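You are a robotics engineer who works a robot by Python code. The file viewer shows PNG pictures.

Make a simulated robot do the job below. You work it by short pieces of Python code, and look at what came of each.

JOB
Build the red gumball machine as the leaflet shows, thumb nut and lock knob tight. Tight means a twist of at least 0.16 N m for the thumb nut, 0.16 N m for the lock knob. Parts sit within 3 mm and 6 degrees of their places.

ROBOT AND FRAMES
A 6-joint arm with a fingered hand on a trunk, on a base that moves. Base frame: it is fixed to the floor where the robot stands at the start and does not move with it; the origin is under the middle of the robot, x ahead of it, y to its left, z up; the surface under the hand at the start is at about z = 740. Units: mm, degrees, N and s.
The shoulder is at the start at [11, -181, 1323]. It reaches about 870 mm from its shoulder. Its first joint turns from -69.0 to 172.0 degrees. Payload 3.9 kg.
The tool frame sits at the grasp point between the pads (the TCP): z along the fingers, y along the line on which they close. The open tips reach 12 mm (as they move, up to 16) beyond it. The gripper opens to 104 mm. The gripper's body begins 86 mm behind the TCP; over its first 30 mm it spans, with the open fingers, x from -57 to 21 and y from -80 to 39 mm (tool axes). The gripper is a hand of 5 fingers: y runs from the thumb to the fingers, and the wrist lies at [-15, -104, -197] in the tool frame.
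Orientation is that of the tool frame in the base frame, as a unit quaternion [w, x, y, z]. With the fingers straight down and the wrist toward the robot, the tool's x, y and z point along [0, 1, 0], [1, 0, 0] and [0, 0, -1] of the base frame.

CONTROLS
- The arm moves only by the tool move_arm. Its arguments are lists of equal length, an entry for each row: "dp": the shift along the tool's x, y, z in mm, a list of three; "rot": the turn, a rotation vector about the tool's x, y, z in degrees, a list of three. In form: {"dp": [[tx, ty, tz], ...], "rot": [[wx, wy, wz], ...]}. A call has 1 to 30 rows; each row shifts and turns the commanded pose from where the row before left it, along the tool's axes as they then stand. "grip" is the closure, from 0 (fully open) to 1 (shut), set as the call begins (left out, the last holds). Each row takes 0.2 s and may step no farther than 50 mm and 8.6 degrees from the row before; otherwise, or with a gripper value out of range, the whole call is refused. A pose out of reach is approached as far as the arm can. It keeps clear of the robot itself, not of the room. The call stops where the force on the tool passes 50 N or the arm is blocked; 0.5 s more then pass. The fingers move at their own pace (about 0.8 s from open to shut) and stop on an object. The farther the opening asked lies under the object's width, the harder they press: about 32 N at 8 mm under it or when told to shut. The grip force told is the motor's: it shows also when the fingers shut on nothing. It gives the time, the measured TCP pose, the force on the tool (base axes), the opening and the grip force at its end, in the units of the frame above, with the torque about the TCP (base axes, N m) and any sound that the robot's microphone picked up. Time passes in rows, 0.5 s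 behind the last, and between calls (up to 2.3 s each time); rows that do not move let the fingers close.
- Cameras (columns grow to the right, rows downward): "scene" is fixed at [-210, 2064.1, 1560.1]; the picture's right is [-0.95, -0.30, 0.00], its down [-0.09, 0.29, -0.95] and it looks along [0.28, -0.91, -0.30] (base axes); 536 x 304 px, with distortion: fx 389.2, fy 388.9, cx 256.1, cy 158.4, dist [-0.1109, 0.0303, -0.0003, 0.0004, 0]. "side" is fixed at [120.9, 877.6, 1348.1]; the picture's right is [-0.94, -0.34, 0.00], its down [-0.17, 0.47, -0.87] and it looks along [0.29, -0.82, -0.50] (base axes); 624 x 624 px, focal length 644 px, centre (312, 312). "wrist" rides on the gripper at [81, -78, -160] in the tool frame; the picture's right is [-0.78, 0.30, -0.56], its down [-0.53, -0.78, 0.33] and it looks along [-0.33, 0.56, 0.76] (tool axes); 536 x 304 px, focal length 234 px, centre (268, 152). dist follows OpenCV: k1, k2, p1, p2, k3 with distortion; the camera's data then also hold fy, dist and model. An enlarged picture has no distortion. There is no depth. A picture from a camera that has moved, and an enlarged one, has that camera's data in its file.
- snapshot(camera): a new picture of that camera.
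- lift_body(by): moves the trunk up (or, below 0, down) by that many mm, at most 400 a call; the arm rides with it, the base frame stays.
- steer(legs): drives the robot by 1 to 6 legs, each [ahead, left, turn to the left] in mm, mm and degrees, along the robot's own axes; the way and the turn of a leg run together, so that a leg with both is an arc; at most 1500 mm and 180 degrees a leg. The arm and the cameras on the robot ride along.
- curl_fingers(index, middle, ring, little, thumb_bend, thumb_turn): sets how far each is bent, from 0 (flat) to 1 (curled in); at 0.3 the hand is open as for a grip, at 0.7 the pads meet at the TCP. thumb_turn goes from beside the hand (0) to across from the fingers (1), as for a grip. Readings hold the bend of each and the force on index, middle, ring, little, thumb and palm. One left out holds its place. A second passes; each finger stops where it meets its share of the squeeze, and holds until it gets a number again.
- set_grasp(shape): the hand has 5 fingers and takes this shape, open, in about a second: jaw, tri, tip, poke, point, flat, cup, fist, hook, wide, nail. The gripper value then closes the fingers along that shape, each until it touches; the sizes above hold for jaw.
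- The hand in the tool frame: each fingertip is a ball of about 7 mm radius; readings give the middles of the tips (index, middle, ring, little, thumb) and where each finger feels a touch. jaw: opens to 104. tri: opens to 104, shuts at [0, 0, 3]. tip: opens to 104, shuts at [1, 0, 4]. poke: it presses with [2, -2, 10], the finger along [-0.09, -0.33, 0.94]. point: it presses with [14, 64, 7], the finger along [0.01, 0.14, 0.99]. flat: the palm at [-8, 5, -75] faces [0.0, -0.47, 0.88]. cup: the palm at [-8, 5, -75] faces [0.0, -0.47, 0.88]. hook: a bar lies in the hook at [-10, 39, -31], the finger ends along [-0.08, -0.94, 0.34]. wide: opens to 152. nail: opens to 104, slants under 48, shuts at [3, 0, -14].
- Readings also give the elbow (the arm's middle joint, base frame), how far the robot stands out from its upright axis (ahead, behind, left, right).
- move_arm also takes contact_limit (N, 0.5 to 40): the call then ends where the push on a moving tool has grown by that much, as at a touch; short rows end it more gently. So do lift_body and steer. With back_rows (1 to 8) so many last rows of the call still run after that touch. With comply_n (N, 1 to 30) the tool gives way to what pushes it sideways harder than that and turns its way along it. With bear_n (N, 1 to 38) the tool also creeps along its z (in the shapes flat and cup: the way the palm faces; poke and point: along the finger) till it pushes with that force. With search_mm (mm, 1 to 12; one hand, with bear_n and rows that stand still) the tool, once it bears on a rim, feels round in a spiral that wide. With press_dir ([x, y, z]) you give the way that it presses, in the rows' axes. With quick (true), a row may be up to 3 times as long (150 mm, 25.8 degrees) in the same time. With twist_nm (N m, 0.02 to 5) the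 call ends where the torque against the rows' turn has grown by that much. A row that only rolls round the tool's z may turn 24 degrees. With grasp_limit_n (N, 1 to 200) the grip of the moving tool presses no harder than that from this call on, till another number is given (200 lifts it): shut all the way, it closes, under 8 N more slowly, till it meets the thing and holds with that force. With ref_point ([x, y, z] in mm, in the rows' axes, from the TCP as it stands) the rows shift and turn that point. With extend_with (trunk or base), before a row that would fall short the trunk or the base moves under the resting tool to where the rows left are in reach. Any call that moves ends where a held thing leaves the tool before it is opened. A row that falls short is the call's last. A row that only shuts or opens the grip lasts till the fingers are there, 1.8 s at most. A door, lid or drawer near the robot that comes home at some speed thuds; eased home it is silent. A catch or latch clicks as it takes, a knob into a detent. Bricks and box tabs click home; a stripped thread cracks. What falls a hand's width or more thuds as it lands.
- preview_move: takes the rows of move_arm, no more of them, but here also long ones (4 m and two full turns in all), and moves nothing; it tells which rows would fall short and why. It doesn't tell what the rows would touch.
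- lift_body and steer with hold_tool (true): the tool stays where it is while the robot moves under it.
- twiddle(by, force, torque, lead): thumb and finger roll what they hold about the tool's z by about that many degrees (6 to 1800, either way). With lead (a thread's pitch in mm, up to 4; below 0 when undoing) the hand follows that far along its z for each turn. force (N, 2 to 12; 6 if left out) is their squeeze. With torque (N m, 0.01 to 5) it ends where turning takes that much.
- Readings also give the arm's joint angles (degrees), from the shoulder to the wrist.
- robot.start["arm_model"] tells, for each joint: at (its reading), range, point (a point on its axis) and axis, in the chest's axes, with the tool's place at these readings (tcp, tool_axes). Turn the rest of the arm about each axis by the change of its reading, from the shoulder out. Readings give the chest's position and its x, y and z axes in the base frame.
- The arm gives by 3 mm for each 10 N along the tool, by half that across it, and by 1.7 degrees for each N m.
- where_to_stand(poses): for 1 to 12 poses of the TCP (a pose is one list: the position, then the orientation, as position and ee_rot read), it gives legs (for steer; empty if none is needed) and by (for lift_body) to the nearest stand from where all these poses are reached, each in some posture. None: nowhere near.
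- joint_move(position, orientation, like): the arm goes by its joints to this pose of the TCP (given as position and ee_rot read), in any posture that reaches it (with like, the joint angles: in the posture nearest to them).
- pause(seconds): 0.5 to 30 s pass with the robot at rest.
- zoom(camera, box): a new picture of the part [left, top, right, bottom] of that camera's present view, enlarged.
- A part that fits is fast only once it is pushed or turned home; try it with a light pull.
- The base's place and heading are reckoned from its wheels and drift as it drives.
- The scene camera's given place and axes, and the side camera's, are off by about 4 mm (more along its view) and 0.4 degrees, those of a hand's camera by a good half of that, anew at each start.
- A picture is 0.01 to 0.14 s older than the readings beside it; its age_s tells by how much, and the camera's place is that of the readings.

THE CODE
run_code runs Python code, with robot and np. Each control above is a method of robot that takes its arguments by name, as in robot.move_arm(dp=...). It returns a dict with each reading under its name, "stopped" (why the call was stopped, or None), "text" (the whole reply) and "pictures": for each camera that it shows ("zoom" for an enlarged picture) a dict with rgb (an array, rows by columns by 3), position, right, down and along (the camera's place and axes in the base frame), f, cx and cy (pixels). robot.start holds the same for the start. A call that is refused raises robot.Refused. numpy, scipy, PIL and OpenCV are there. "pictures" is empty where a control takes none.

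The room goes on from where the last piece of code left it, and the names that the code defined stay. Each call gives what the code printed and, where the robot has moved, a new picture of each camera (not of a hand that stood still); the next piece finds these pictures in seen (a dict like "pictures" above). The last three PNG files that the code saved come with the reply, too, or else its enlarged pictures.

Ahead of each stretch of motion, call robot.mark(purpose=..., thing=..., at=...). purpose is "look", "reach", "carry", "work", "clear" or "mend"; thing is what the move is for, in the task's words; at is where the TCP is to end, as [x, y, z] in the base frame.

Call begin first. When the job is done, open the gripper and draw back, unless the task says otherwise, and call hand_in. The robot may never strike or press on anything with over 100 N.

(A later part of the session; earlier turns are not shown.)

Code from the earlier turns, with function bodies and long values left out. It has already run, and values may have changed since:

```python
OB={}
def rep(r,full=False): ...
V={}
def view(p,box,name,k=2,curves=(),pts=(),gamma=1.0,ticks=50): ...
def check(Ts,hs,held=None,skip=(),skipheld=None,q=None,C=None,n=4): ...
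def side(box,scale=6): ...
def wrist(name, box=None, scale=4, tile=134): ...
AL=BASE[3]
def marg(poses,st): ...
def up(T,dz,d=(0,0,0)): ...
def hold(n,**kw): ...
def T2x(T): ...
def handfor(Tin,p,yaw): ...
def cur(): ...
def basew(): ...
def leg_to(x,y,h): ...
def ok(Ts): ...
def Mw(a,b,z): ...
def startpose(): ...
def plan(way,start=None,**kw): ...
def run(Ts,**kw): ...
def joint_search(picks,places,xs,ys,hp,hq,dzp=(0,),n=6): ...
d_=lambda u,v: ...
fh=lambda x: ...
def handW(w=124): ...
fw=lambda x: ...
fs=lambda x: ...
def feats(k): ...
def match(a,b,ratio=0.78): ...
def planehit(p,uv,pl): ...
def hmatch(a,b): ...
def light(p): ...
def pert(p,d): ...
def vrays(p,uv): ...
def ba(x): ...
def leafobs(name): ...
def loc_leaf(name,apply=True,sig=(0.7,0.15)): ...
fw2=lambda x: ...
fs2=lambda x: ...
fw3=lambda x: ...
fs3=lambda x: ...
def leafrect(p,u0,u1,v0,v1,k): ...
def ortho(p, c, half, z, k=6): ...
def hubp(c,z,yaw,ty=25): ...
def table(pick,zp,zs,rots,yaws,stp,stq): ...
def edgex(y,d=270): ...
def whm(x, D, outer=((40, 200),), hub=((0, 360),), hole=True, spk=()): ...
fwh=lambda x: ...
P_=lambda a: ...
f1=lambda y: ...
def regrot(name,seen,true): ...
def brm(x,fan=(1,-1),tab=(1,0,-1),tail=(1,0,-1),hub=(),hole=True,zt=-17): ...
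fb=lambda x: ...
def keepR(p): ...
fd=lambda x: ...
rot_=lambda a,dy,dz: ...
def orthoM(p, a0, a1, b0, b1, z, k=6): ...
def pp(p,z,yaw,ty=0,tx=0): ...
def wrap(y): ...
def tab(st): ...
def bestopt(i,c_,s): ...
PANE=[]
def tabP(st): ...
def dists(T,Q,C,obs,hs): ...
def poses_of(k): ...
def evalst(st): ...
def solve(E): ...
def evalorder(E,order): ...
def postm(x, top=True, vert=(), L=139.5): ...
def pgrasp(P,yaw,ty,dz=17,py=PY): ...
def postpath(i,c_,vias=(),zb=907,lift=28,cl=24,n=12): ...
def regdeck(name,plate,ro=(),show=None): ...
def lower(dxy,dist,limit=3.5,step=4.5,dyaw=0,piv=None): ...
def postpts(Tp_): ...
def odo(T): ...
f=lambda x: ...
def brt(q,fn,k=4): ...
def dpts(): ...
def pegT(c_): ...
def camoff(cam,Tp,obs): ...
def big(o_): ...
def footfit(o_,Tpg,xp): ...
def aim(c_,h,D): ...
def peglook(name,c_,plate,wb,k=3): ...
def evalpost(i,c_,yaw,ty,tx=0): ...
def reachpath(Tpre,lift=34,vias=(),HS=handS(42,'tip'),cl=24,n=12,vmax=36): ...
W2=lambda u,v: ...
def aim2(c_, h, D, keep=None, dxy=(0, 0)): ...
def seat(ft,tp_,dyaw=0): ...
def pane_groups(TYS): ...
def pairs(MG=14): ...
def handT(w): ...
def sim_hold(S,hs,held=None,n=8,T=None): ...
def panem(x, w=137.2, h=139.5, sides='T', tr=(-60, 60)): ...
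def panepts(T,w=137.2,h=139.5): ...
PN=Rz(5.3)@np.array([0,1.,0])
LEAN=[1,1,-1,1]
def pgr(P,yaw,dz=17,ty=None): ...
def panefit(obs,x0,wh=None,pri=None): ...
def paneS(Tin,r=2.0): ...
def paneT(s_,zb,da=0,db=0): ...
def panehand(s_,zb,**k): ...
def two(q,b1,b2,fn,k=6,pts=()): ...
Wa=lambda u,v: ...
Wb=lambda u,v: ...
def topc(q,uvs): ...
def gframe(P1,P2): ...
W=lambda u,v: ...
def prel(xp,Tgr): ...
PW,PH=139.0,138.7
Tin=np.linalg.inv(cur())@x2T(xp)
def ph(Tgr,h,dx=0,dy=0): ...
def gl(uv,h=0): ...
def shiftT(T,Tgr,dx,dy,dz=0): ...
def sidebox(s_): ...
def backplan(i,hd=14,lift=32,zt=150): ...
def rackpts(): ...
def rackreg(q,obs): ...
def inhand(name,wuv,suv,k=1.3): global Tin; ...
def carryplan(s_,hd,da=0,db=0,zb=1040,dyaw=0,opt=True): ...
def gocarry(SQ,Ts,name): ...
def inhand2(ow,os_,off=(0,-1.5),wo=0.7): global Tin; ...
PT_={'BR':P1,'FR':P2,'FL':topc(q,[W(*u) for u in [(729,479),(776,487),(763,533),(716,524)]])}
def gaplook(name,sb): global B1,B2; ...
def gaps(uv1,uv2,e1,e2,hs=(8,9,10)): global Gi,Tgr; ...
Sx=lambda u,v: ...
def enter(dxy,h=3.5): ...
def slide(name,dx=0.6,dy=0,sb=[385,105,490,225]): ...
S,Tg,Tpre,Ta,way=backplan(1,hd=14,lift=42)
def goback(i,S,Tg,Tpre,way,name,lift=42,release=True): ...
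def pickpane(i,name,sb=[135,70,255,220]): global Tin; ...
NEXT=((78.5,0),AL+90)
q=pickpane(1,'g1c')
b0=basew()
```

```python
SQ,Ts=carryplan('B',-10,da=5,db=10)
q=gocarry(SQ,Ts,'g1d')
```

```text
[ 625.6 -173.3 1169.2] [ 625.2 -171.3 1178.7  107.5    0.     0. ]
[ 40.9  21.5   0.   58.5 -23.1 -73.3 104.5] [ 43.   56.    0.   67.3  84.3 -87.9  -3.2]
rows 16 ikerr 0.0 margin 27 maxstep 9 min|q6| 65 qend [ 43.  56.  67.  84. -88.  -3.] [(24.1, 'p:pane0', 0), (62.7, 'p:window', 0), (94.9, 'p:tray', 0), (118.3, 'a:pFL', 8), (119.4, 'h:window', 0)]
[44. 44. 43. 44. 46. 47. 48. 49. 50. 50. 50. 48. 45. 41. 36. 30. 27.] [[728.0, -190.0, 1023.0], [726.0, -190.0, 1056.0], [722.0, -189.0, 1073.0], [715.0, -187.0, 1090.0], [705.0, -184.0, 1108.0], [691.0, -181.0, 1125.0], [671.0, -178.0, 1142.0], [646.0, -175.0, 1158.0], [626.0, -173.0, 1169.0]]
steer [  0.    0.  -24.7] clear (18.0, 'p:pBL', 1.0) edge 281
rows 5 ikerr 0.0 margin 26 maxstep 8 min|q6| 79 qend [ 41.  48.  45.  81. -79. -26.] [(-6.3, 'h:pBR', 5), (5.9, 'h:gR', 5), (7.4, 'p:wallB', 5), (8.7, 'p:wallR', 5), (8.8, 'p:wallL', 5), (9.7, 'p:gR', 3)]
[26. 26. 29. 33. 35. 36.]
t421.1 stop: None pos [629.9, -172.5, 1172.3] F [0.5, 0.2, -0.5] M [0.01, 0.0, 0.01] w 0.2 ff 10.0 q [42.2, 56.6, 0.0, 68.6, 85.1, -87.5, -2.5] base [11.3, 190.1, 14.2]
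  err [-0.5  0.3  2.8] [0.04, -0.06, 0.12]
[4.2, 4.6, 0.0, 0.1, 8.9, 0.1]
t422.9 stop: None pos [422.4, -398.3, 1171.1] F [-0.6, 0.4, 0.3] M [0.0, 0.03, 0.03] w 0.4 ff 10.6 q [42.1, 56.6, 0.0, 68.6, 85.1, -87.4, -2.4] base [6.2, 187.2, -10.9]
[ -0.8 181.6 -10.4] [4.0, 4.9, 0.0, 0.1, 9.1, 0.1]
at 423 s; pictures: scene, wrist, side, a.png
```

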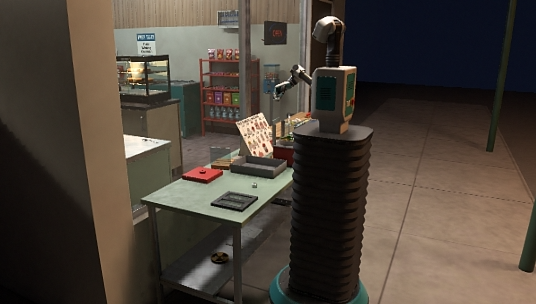

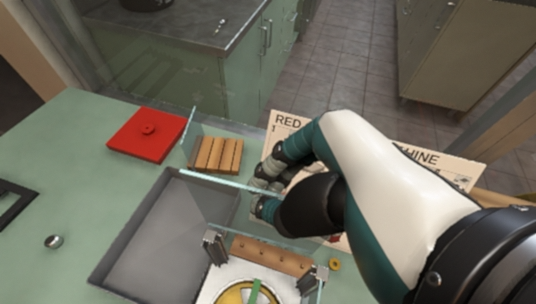

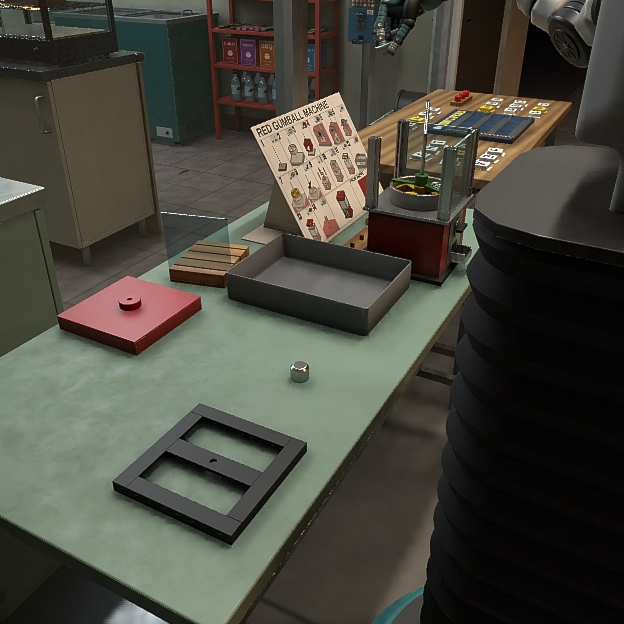

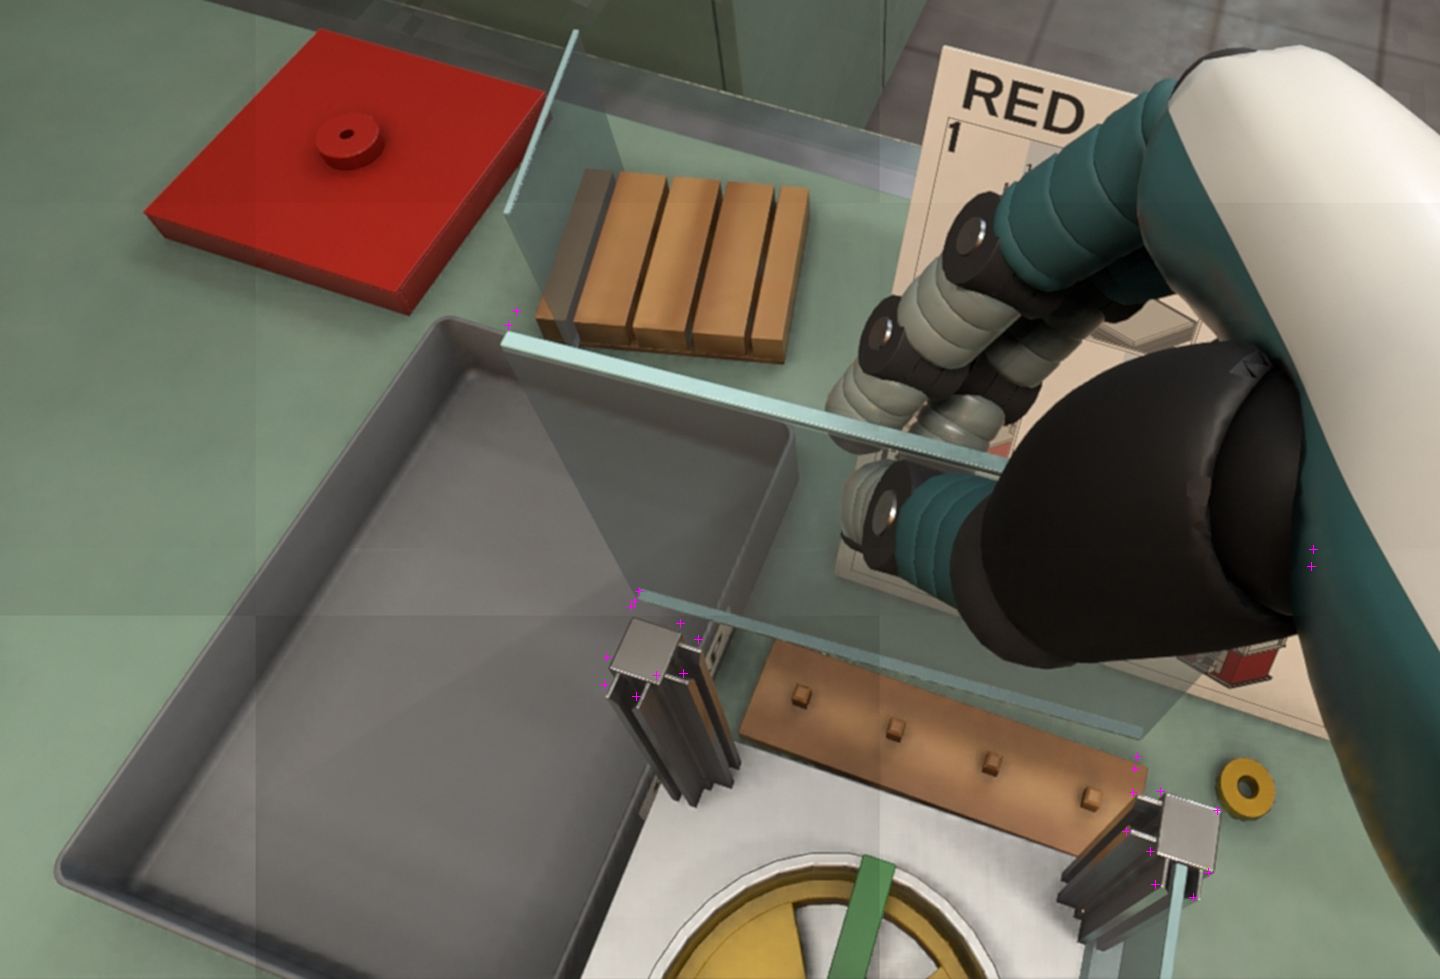

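```python
B1=(790,875,910,985);B2=(1215,990,1335,1140);two(q,B1,B2,'a.png');view(q,(690,650,770,710),'c.png',k=8)
V['g1ds']=side([350,30,415,150],scale=6);view(V['g1ds'],(0,0,390,720),'b.png',k=1.6,pts=panepts(cur()@Tin,PW,PH))
```

```text
at 423 s; pictures: a.png, c.png, b.png
```

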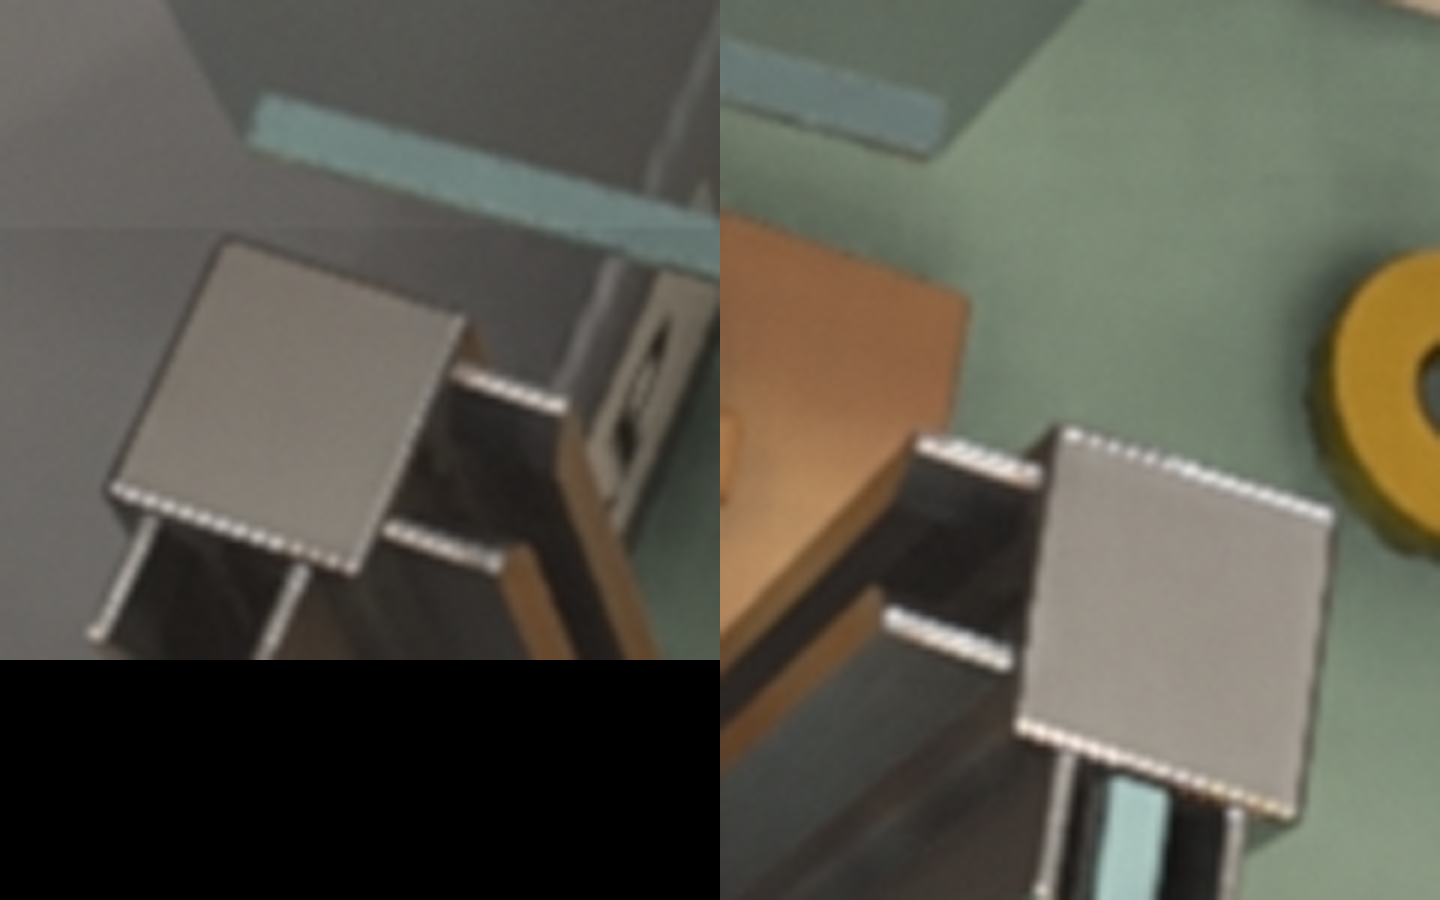

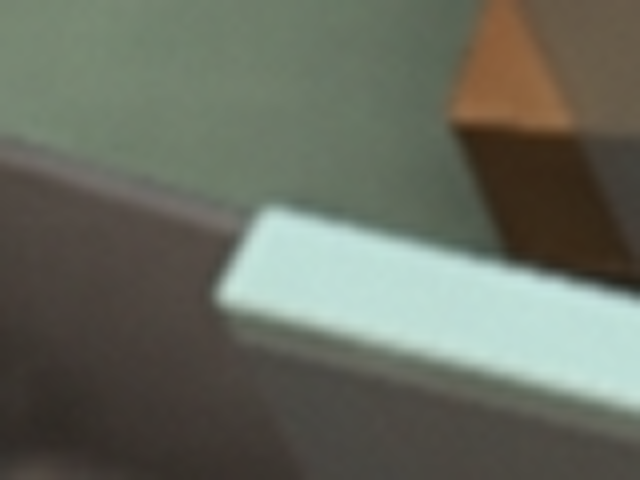

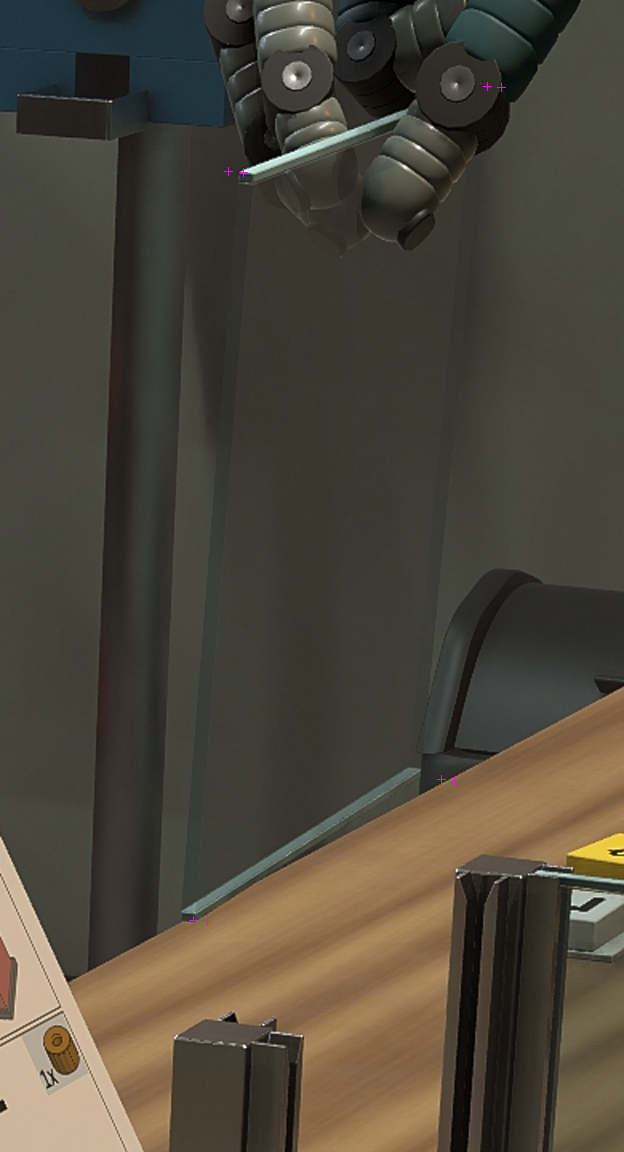

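```python
A=topc(q,[Wa(*u) for u in [(226,236),(468,314),(353,577),(106,490)]]);B_=topc(q,[Wb(*u) for u in [(1062,425),(1337,512),(1299,820),(1013,724)]])
Tgr=gframe(A,B_);Gi=np.linalg.inv(Tgr);hw=np.linalg.norm(A-B_)/2;print(T2x(Tgr),hw)
sd=V['g1ds'];Sx=lambda u,v:(u/1.6,v/1.6)
sd2=camoff(sd,Tgr,[((hw+7.7,-7.7,0),Sx(175,1036)),((hw+7.7,7.7,0),Sx(247,1045)),((hw-7.7,-7.7,0),Sx(204,1019)),((-hw+7.7,-7.7,0),Sx(457,869)),((-hw+7.7,7.7,0),Sx(523,877)),((-hw-7.7,-7.7,0),Sx(481,855))])
ow=[(q,(1,0.0),np.array((690+240/8,650+254/8))),(q,(1,0.99),np.array(Wa(256,118))),(q,(-1,0.99),np.array(Wb(940,128)))]
os_=[(sd2,(1,0),Sx(246,175)),(sd2,(1,1),Sx(188,920)),(sd2,(-1,1),Sx(413,776))]
inhand2(ow,os_,off=(0,0),wo=2);prel(T2x(cur()@Tin),Tgr)
Ts=[startpose()]+[ph(Tgr,h) for h in (18,12,7,3.5)];check(Ts,handT(3),paneS(Tin))
r=run(Ts,contact_limit=3)
q=gaplook('g1e',[360,108,415,158])
```

```text
top [  75.9   76.4 1020.1] [15.1 15.1 15.4 15.2]
top [  78.7  -80.2 1020.1] [15.1 15.  15.3 15.2]
[ 412.5 -408.5 1020.1   83.1    0.     0. ] 78.36099392122155
off [[-4.7, -2.6], [-4.6, -2.8], [-4.9, -2.0], [0.1, -1.6], [-0.3, -1.5], [-0.1, -1.1]]
[420.07, -398.43, 1180.19, 85.25, -0.19, -2.0, -0.49, -0.27] [-0.2, -0.9, 0.1, -1.2, 0.3, 0.2, 1.0, 0.1, 1.1, 0.9, -0.2, 0.1, -1.0, -0.5, -0.1, -0.1, 0.8] was [ 420.5 -398.6 1181.    82.9    0.1   -0.1]
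corners rel [[80.5, -8.5, 21.4], [-58.4, -13.8, 21.5], [80.3, -3.6, 160.1], [-58.6, -8.9, 160.1]]
rows 4 ikerr 0.0 margin 27 maxstep 1 min|q6| 87 qend [ 41.  57.  67.  84. -87.  -2.] [(1.6, 'p:pBL', 4), (1.6, 'p:pBR', 4), (8.8, 'p:gR', 4), (71.5, 'p:rod', 1)]
t425.1 stop: None pos [412.1, -408.1, 1155.8] F [0.0, -0.2, -1.6] M [0.02, -0.02, 0.01] w 0.4 ff 10.5 q [39.5, 57.6, 0.0, 68.1, 85.2, -85.8, -1.9] base [6.2, 187.2, -10.9]
  err [-1.8  0.4  2. ] [-0.09, -0.25, 0.01]
corners rel [[69.5, 1.3, 5.4], [-69.5, 1.2, 5.6], [69.7, 1.9, 144.1], [-69.3, 1.9, 144.3]]
k 3.3333333333333335
at 425 s; pictures: scene, wrist, side, a.png, b.png
```

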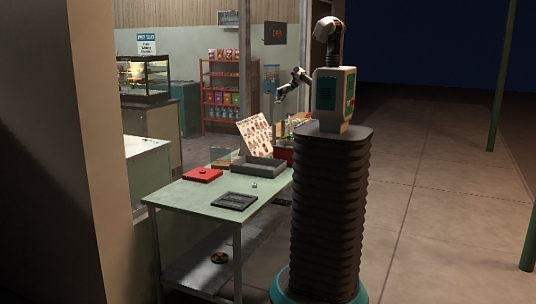

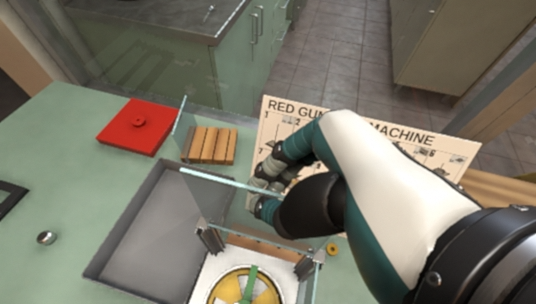

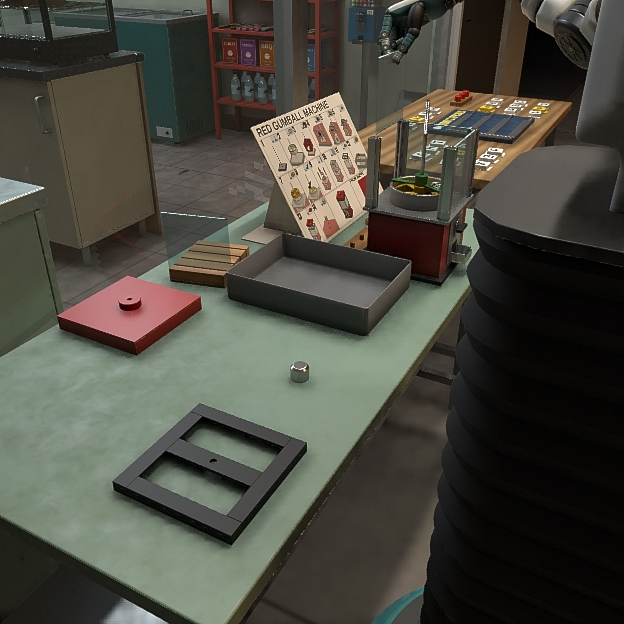

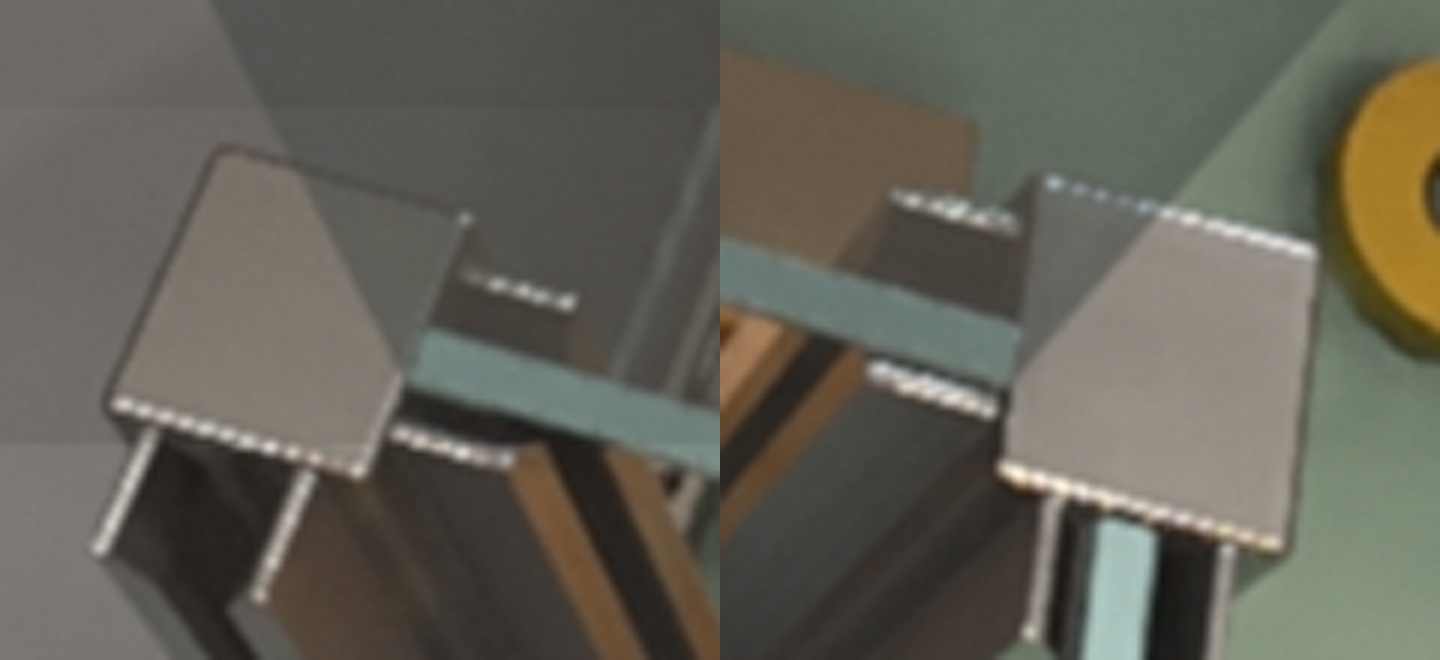

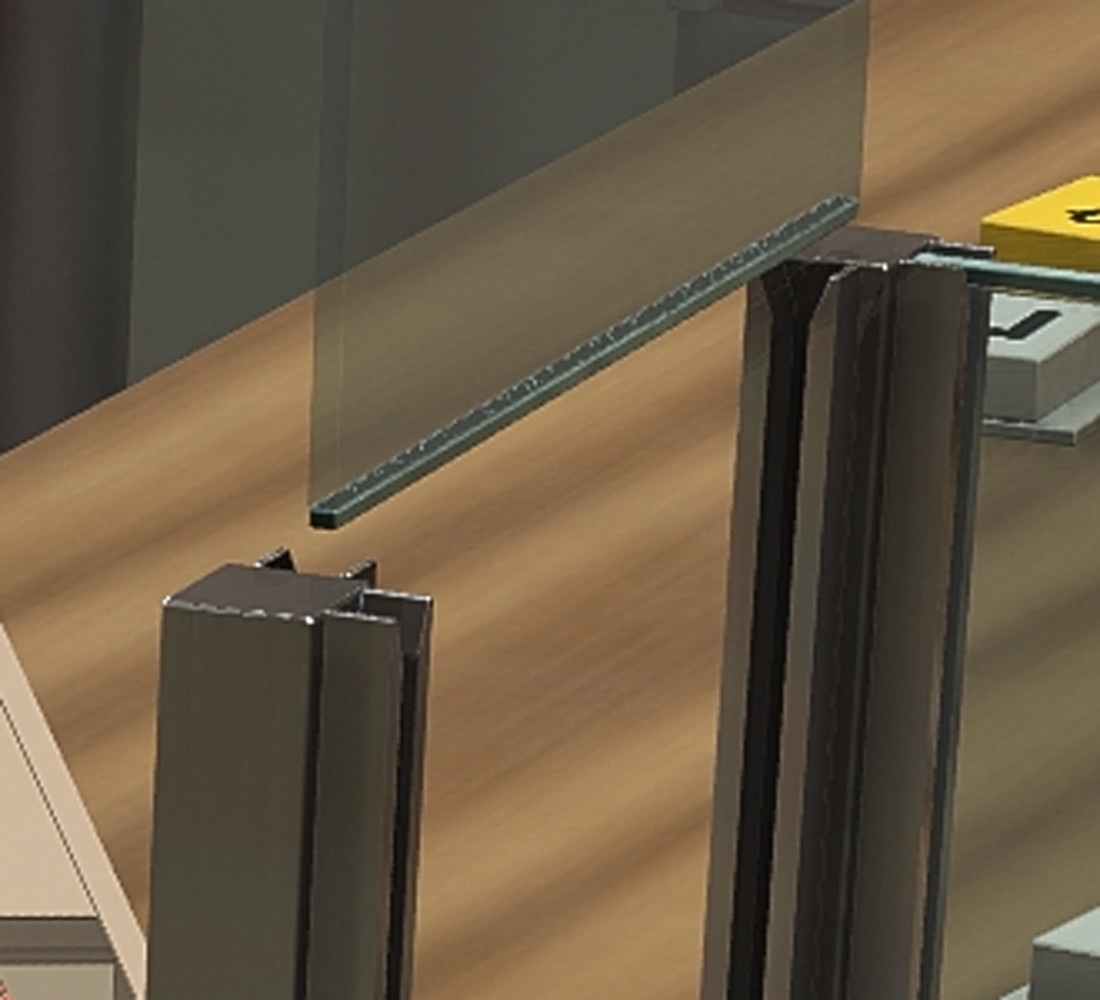

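```python
PT_['BL'],PT_['BR']=gaps([(217,145),(472,213),(364,480),(105,404)],[(1041,173),(1320,246),(1286,551),(996,468)],(418,354),(1012,356),hs=(5.5,6.5,7.5))
E1,E2=gl(Wa(418,354),6.5),gl(Wb(1012,356),6.5);dxy=-(E1+E2)/2;print(dxy)
if np.abs(dxy[0])<1.5 and abs(dxy[1])<4:
    r=enter(dxy,h=5.4);q=gaplook('g1f',[360,108,415,158])
```

```text
top [  75.5   76.5 1020.1] [15.2 15.4 15.5 15.3]
top [  78.2  -80.8 1020.1] [15.2 15.  15.4 15.2]
core faces at +-70.69
5.5 pane ends [69.3  1.9] [-70.2   3.4]
6.5 pane ends [69.   2.1] [-70.    3.6]
7.5 pane ends [68.7  2.4] [-69.8   3.9]
corners rel [[69.8, 0.9, 5.4], [-69.2, 0.7, 5.6], [69.9, 1.5, 144.1], [-69.1, 1.3, 144.3]]
[ 0.5 -2.9]
t427.1 stop: None pos [415.8, -408.0, 1138.2] F [-0.2, -0.2, -1.3] M [-0.02, 0.05, 0.02] w 0.4 ff 9.7 q [38.9, 56.4, 0.0, 66.5, 84.3, -84.8, -3.8] base [6.2, 187.2, -10.9]
  err [ 0.4 -0.6  0.3] [-0.01, 0.03, 0.01]
corners rel [[69.7, -2.4, -12.2], [-69.3, -2.7, -12.0], [69.9, -1.9, 126.5], [-69.1, -2.1, 126.7]]
[3.9, 4.8, 0.0, 0.1, 8.9, 0.0]
corners rel [[69.7, -2.4, -12.2], [-69.3, -2.7, -12.0], [69.9, -1.9, 126.5], [-69.1, -2.1, 126.7]]
k 3.3333333333333335
at 427 s; pictures: scene, wrist, side, a.png, b.png
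```

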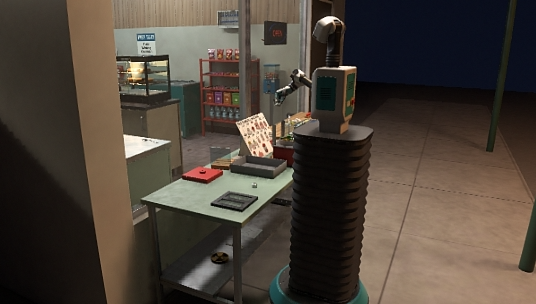

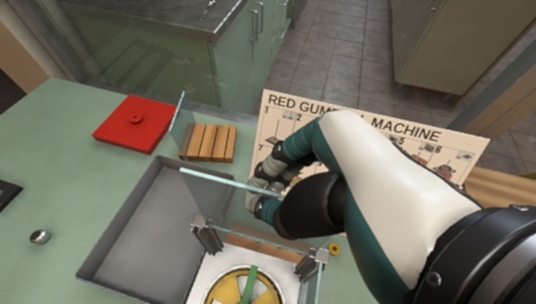

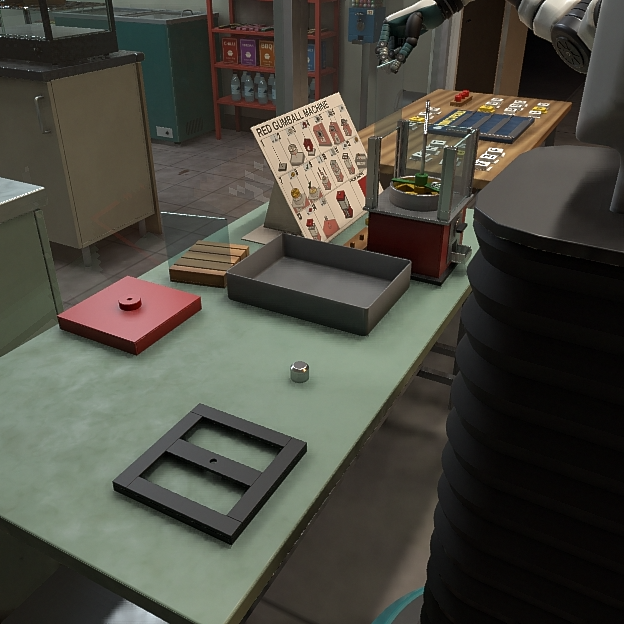

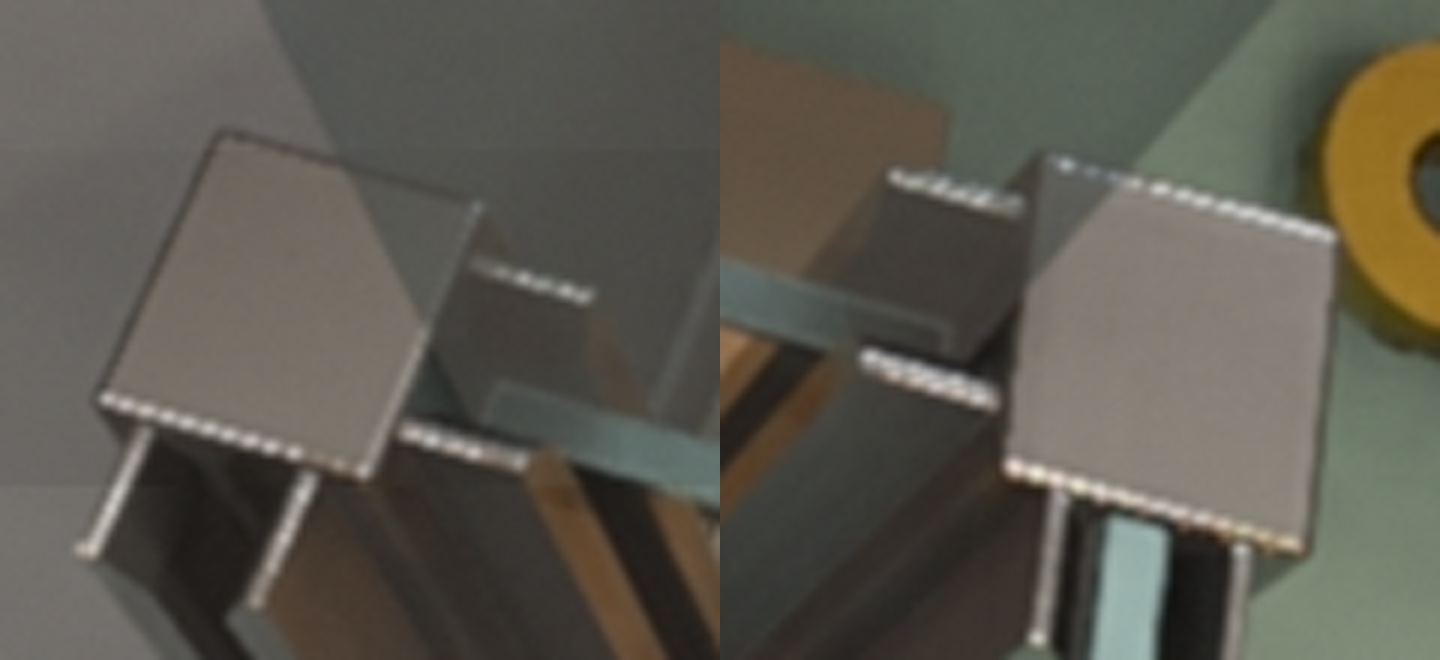

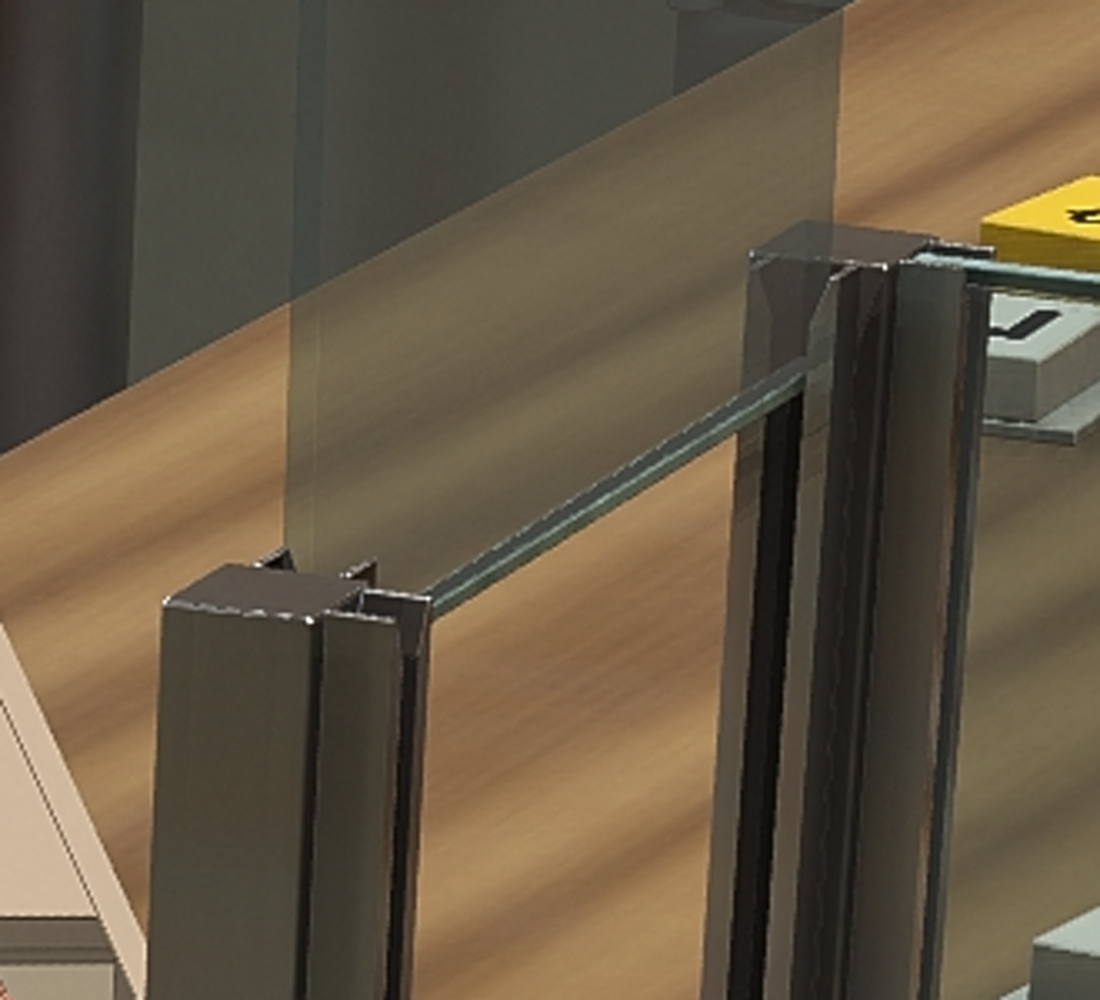

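```python
def slide(name,dx=0.6,dy=0,sb=[385,105,490,225]):
    Tc=cur();hb=(Gi@Tc@Tin@np.r_[0,0,-PH,1])[2];tot=139.5+hb;print(tot)
    ds=np.r_[np.linspace(0,tot-10,11)[1:],tot-7,tot-4.5,tot-2,tot+0.5]
    Ts=[startpose()]+[shiftT(Tc,Tgr,dx*min(1,d/50),dy*min(1,d/50),-d) for d in ds]
    if ok(Ts): r=run(Ts,contact_limit=3.5)
    prel(T2x(cur()@Tin),Tgr);print(r['finger forces'],r['touch'])
    q=wrist(name);view(q,(500,500,1500,1150),'a.png',k=1.4)
    V[name+'s']=side(sb,scale=6);view(V[name+'s'],(0,0,V[name+'s']['rgb'].shape[1],V[name+'s']['rgb'].shape[0]),'b.png',k=1.6);return q
q=slide('g1g',dx=0,dy=1.8,sb=[355,105,460,225])
```

```text
127.40709991367305
t433.4 stop: stopped in row 14: the force on the tool changed by as much as was asked; the commanded pose now lies on the row's line, as far along as the tool got pos [413.7, -408.3, 1012.8] F [-0.1, 0.9, 0.6] M [-0.11, -0.01, 0.07] w 0.4 ff 10.0 q [34.5, 49.6, 0.0, 53.8, 82.5, -76.5, -18.7] base [6.2, 187.2, -10.9]
  err [ 0.2 -0.1  1.9] [-0.11, -0.02, 0.1]
corners rel [[69.3, -0.8, -138.3], [-69.7, -1.2, -137.8], [69.8, -0.1, 0.4], [-69.2, -0.6, 0.9]]
[3.9, 4.2, 0.0, 0.0, 8.6, 0.0] [[9.2, 1.5, 2.3], [-7.9, 1.6, 2.8], None, None, [-0.6, -1.7, 3.5]]
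at 433 s; pictures: scene, wrist, side, a.png, b.png
```

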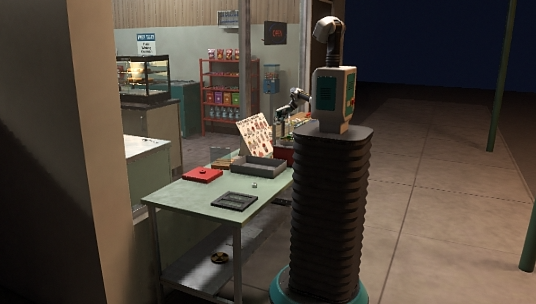

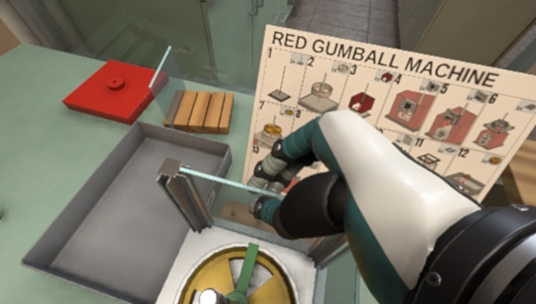

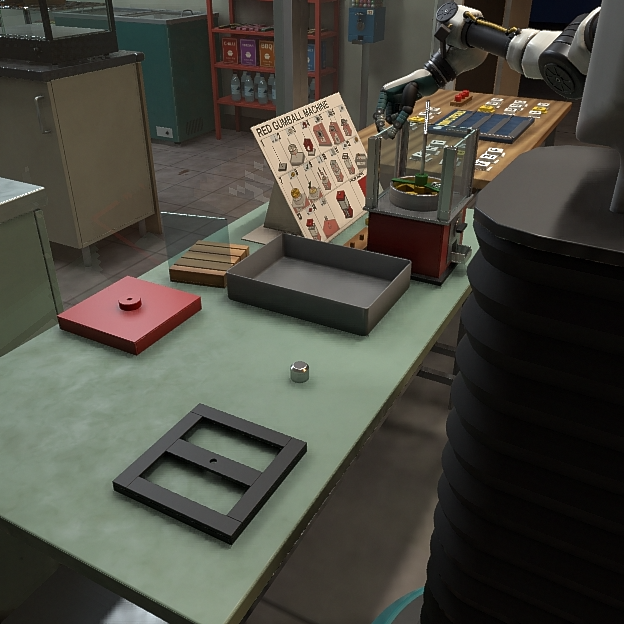

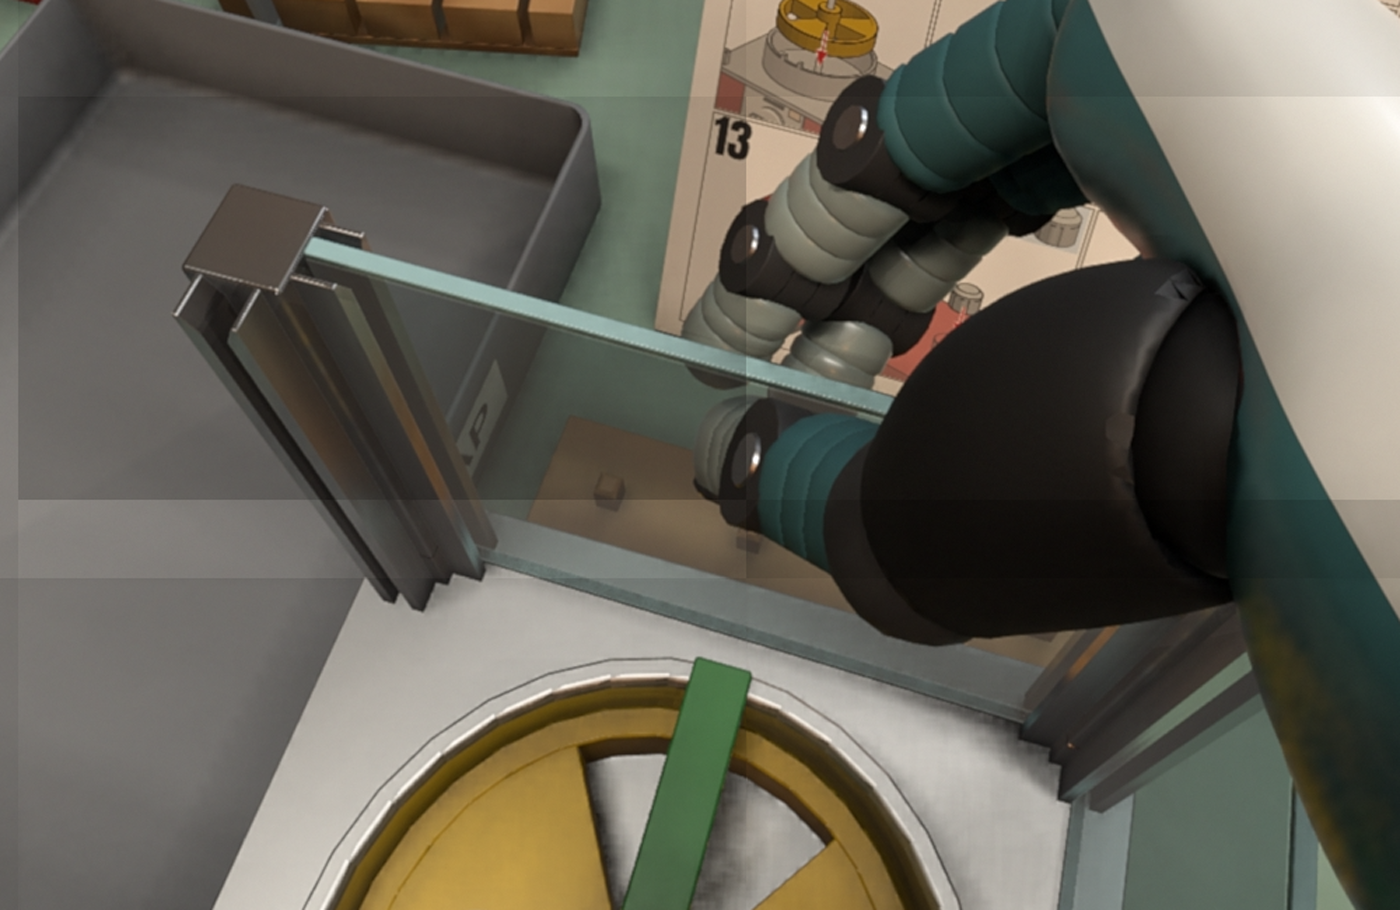

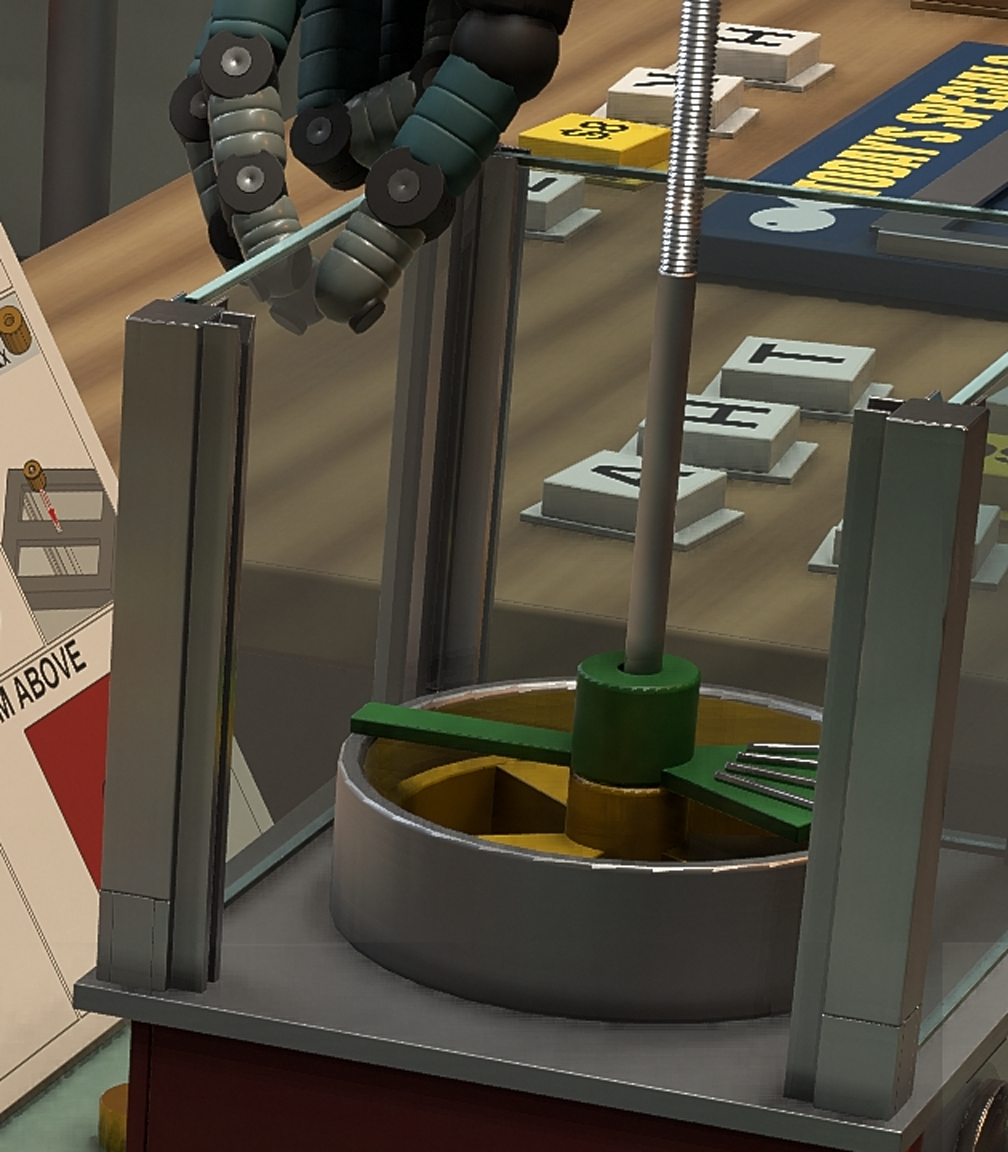

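```python
sidebox('B')
S,Tg,Tpre,Ta,way=backplan(0,hd=14,lift=42)
```

```text
rows 15 ikerr 0.0 margin 38 maxstep 11 min|q6| 63 qend [ 40.  18.  63. -24. -75. 102.] [(-7.6, 'h:pBR', 0), (-7.4, 'h:gB', 0), (4.7, 'h:gR', 0), (40.6, 'h:rod', 0), (53.5, 'h:pBL', 0)]
[38. 38. 41. 45. 48. 51. 52. 52. 51. 50. 48. 46. 44. 42. 40. 40.] [[77.0, -4.0, 1012.0], [78.0, -4.0, 1029.0], [89.0, -6.0, 1053.0], [103.0, -8.0, 1055.0], [116.0, -9.0, 1056.0], [127.0, -10.0, 1056.0], [138.0, -11.0, 1056.0], [147.0, -12.0, 1056.0], [155.0, -12.0, 1055.0], [162.0, -12.0, 1055.0], [168.0, -11.0, 1055.0], [173.0, -10.0, 1055.0], [178.0, -8.0, 1054.0], [182.0, -7.0, 1054.0], [186.0, -5.0, 1054.0], [187.0, -4.0, 1054.0]]
steer [ 0.   0.  24.4] clear (48.7, 'h:gB', 0.0) edge 285
at 433 s; pictures: none, as the robot has not moved
```

```python
q=goback(0,S,Tg,Tpre,way,'g0b')
```

```text
t434.2 stop: None pos [412.5, -408.3, 1018.0] F [0.1, 0.4, -0.4] M [0.02, 0.0, -0.02] w 16.2 ff 0.2 q [34.0, 50.3, 0.0, 54.9, 83.2, -76.7, -17.6] base [6.2, 187.2, -10.9]
  err [-1.6 -0.6  0.6] [0.07, 0.07, -0.13]
[0.0, 0.0, 0.0, 0.0, 0.0, 0.0]
rows 13 ikerr 0.0 margin 40 maxstep 10 min|q6| 63 qend [ 40.  18.  63. -24. -75. 102.] [(24.9, 'h:gB', 0), (25.9, 'h:pBR', 0), (32.0, 'h:gR', 0), (51.7, 'h:rod', 0)]
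t437.8 stop: None pos [524.7, -425.8, 1054.5] F [0.2, -0.7, -0.6] M [-0.03, 0.0, 0.01] w 19.9 ff 0.0 q [40.0, 18.4, 0.0, 62.9, -24.5, -75.4, 102.1] base [6.2, 187.2, -10.9]
  err [ 1.3 -1.8 -0.2] [0.14, 0.27, 0.01]
t439.5 stop: None pos [735.9, -146.2, 1053.8] F [-0.9, -0.5, -0.2] M [-0.01, 0.01, 0.01] w 19.9 ff 0.1 q [39.9, 18.4, 0.0, 63.1, -24.4, -75.5, 102.0] base [12.7, 183.6, 14.8]
[  5.7 178.   15.3] [ 5.5  8.4 -0.9]
t442.0 stop: None pos [736.1, -147.4, 905.1] F [-0.2, 0.6, -0.5] M [0.02, -0.02, 0.0] w 19.9 ff 0.0 q [40.4, 19.6, 0.0, 69.3, -22.6, -78.7, 101.1] base [12.7, 183.5, 14.7]
[5.5 7.7 0.7]
at 442 s; pictures: scene, wrist, side, a.png
```

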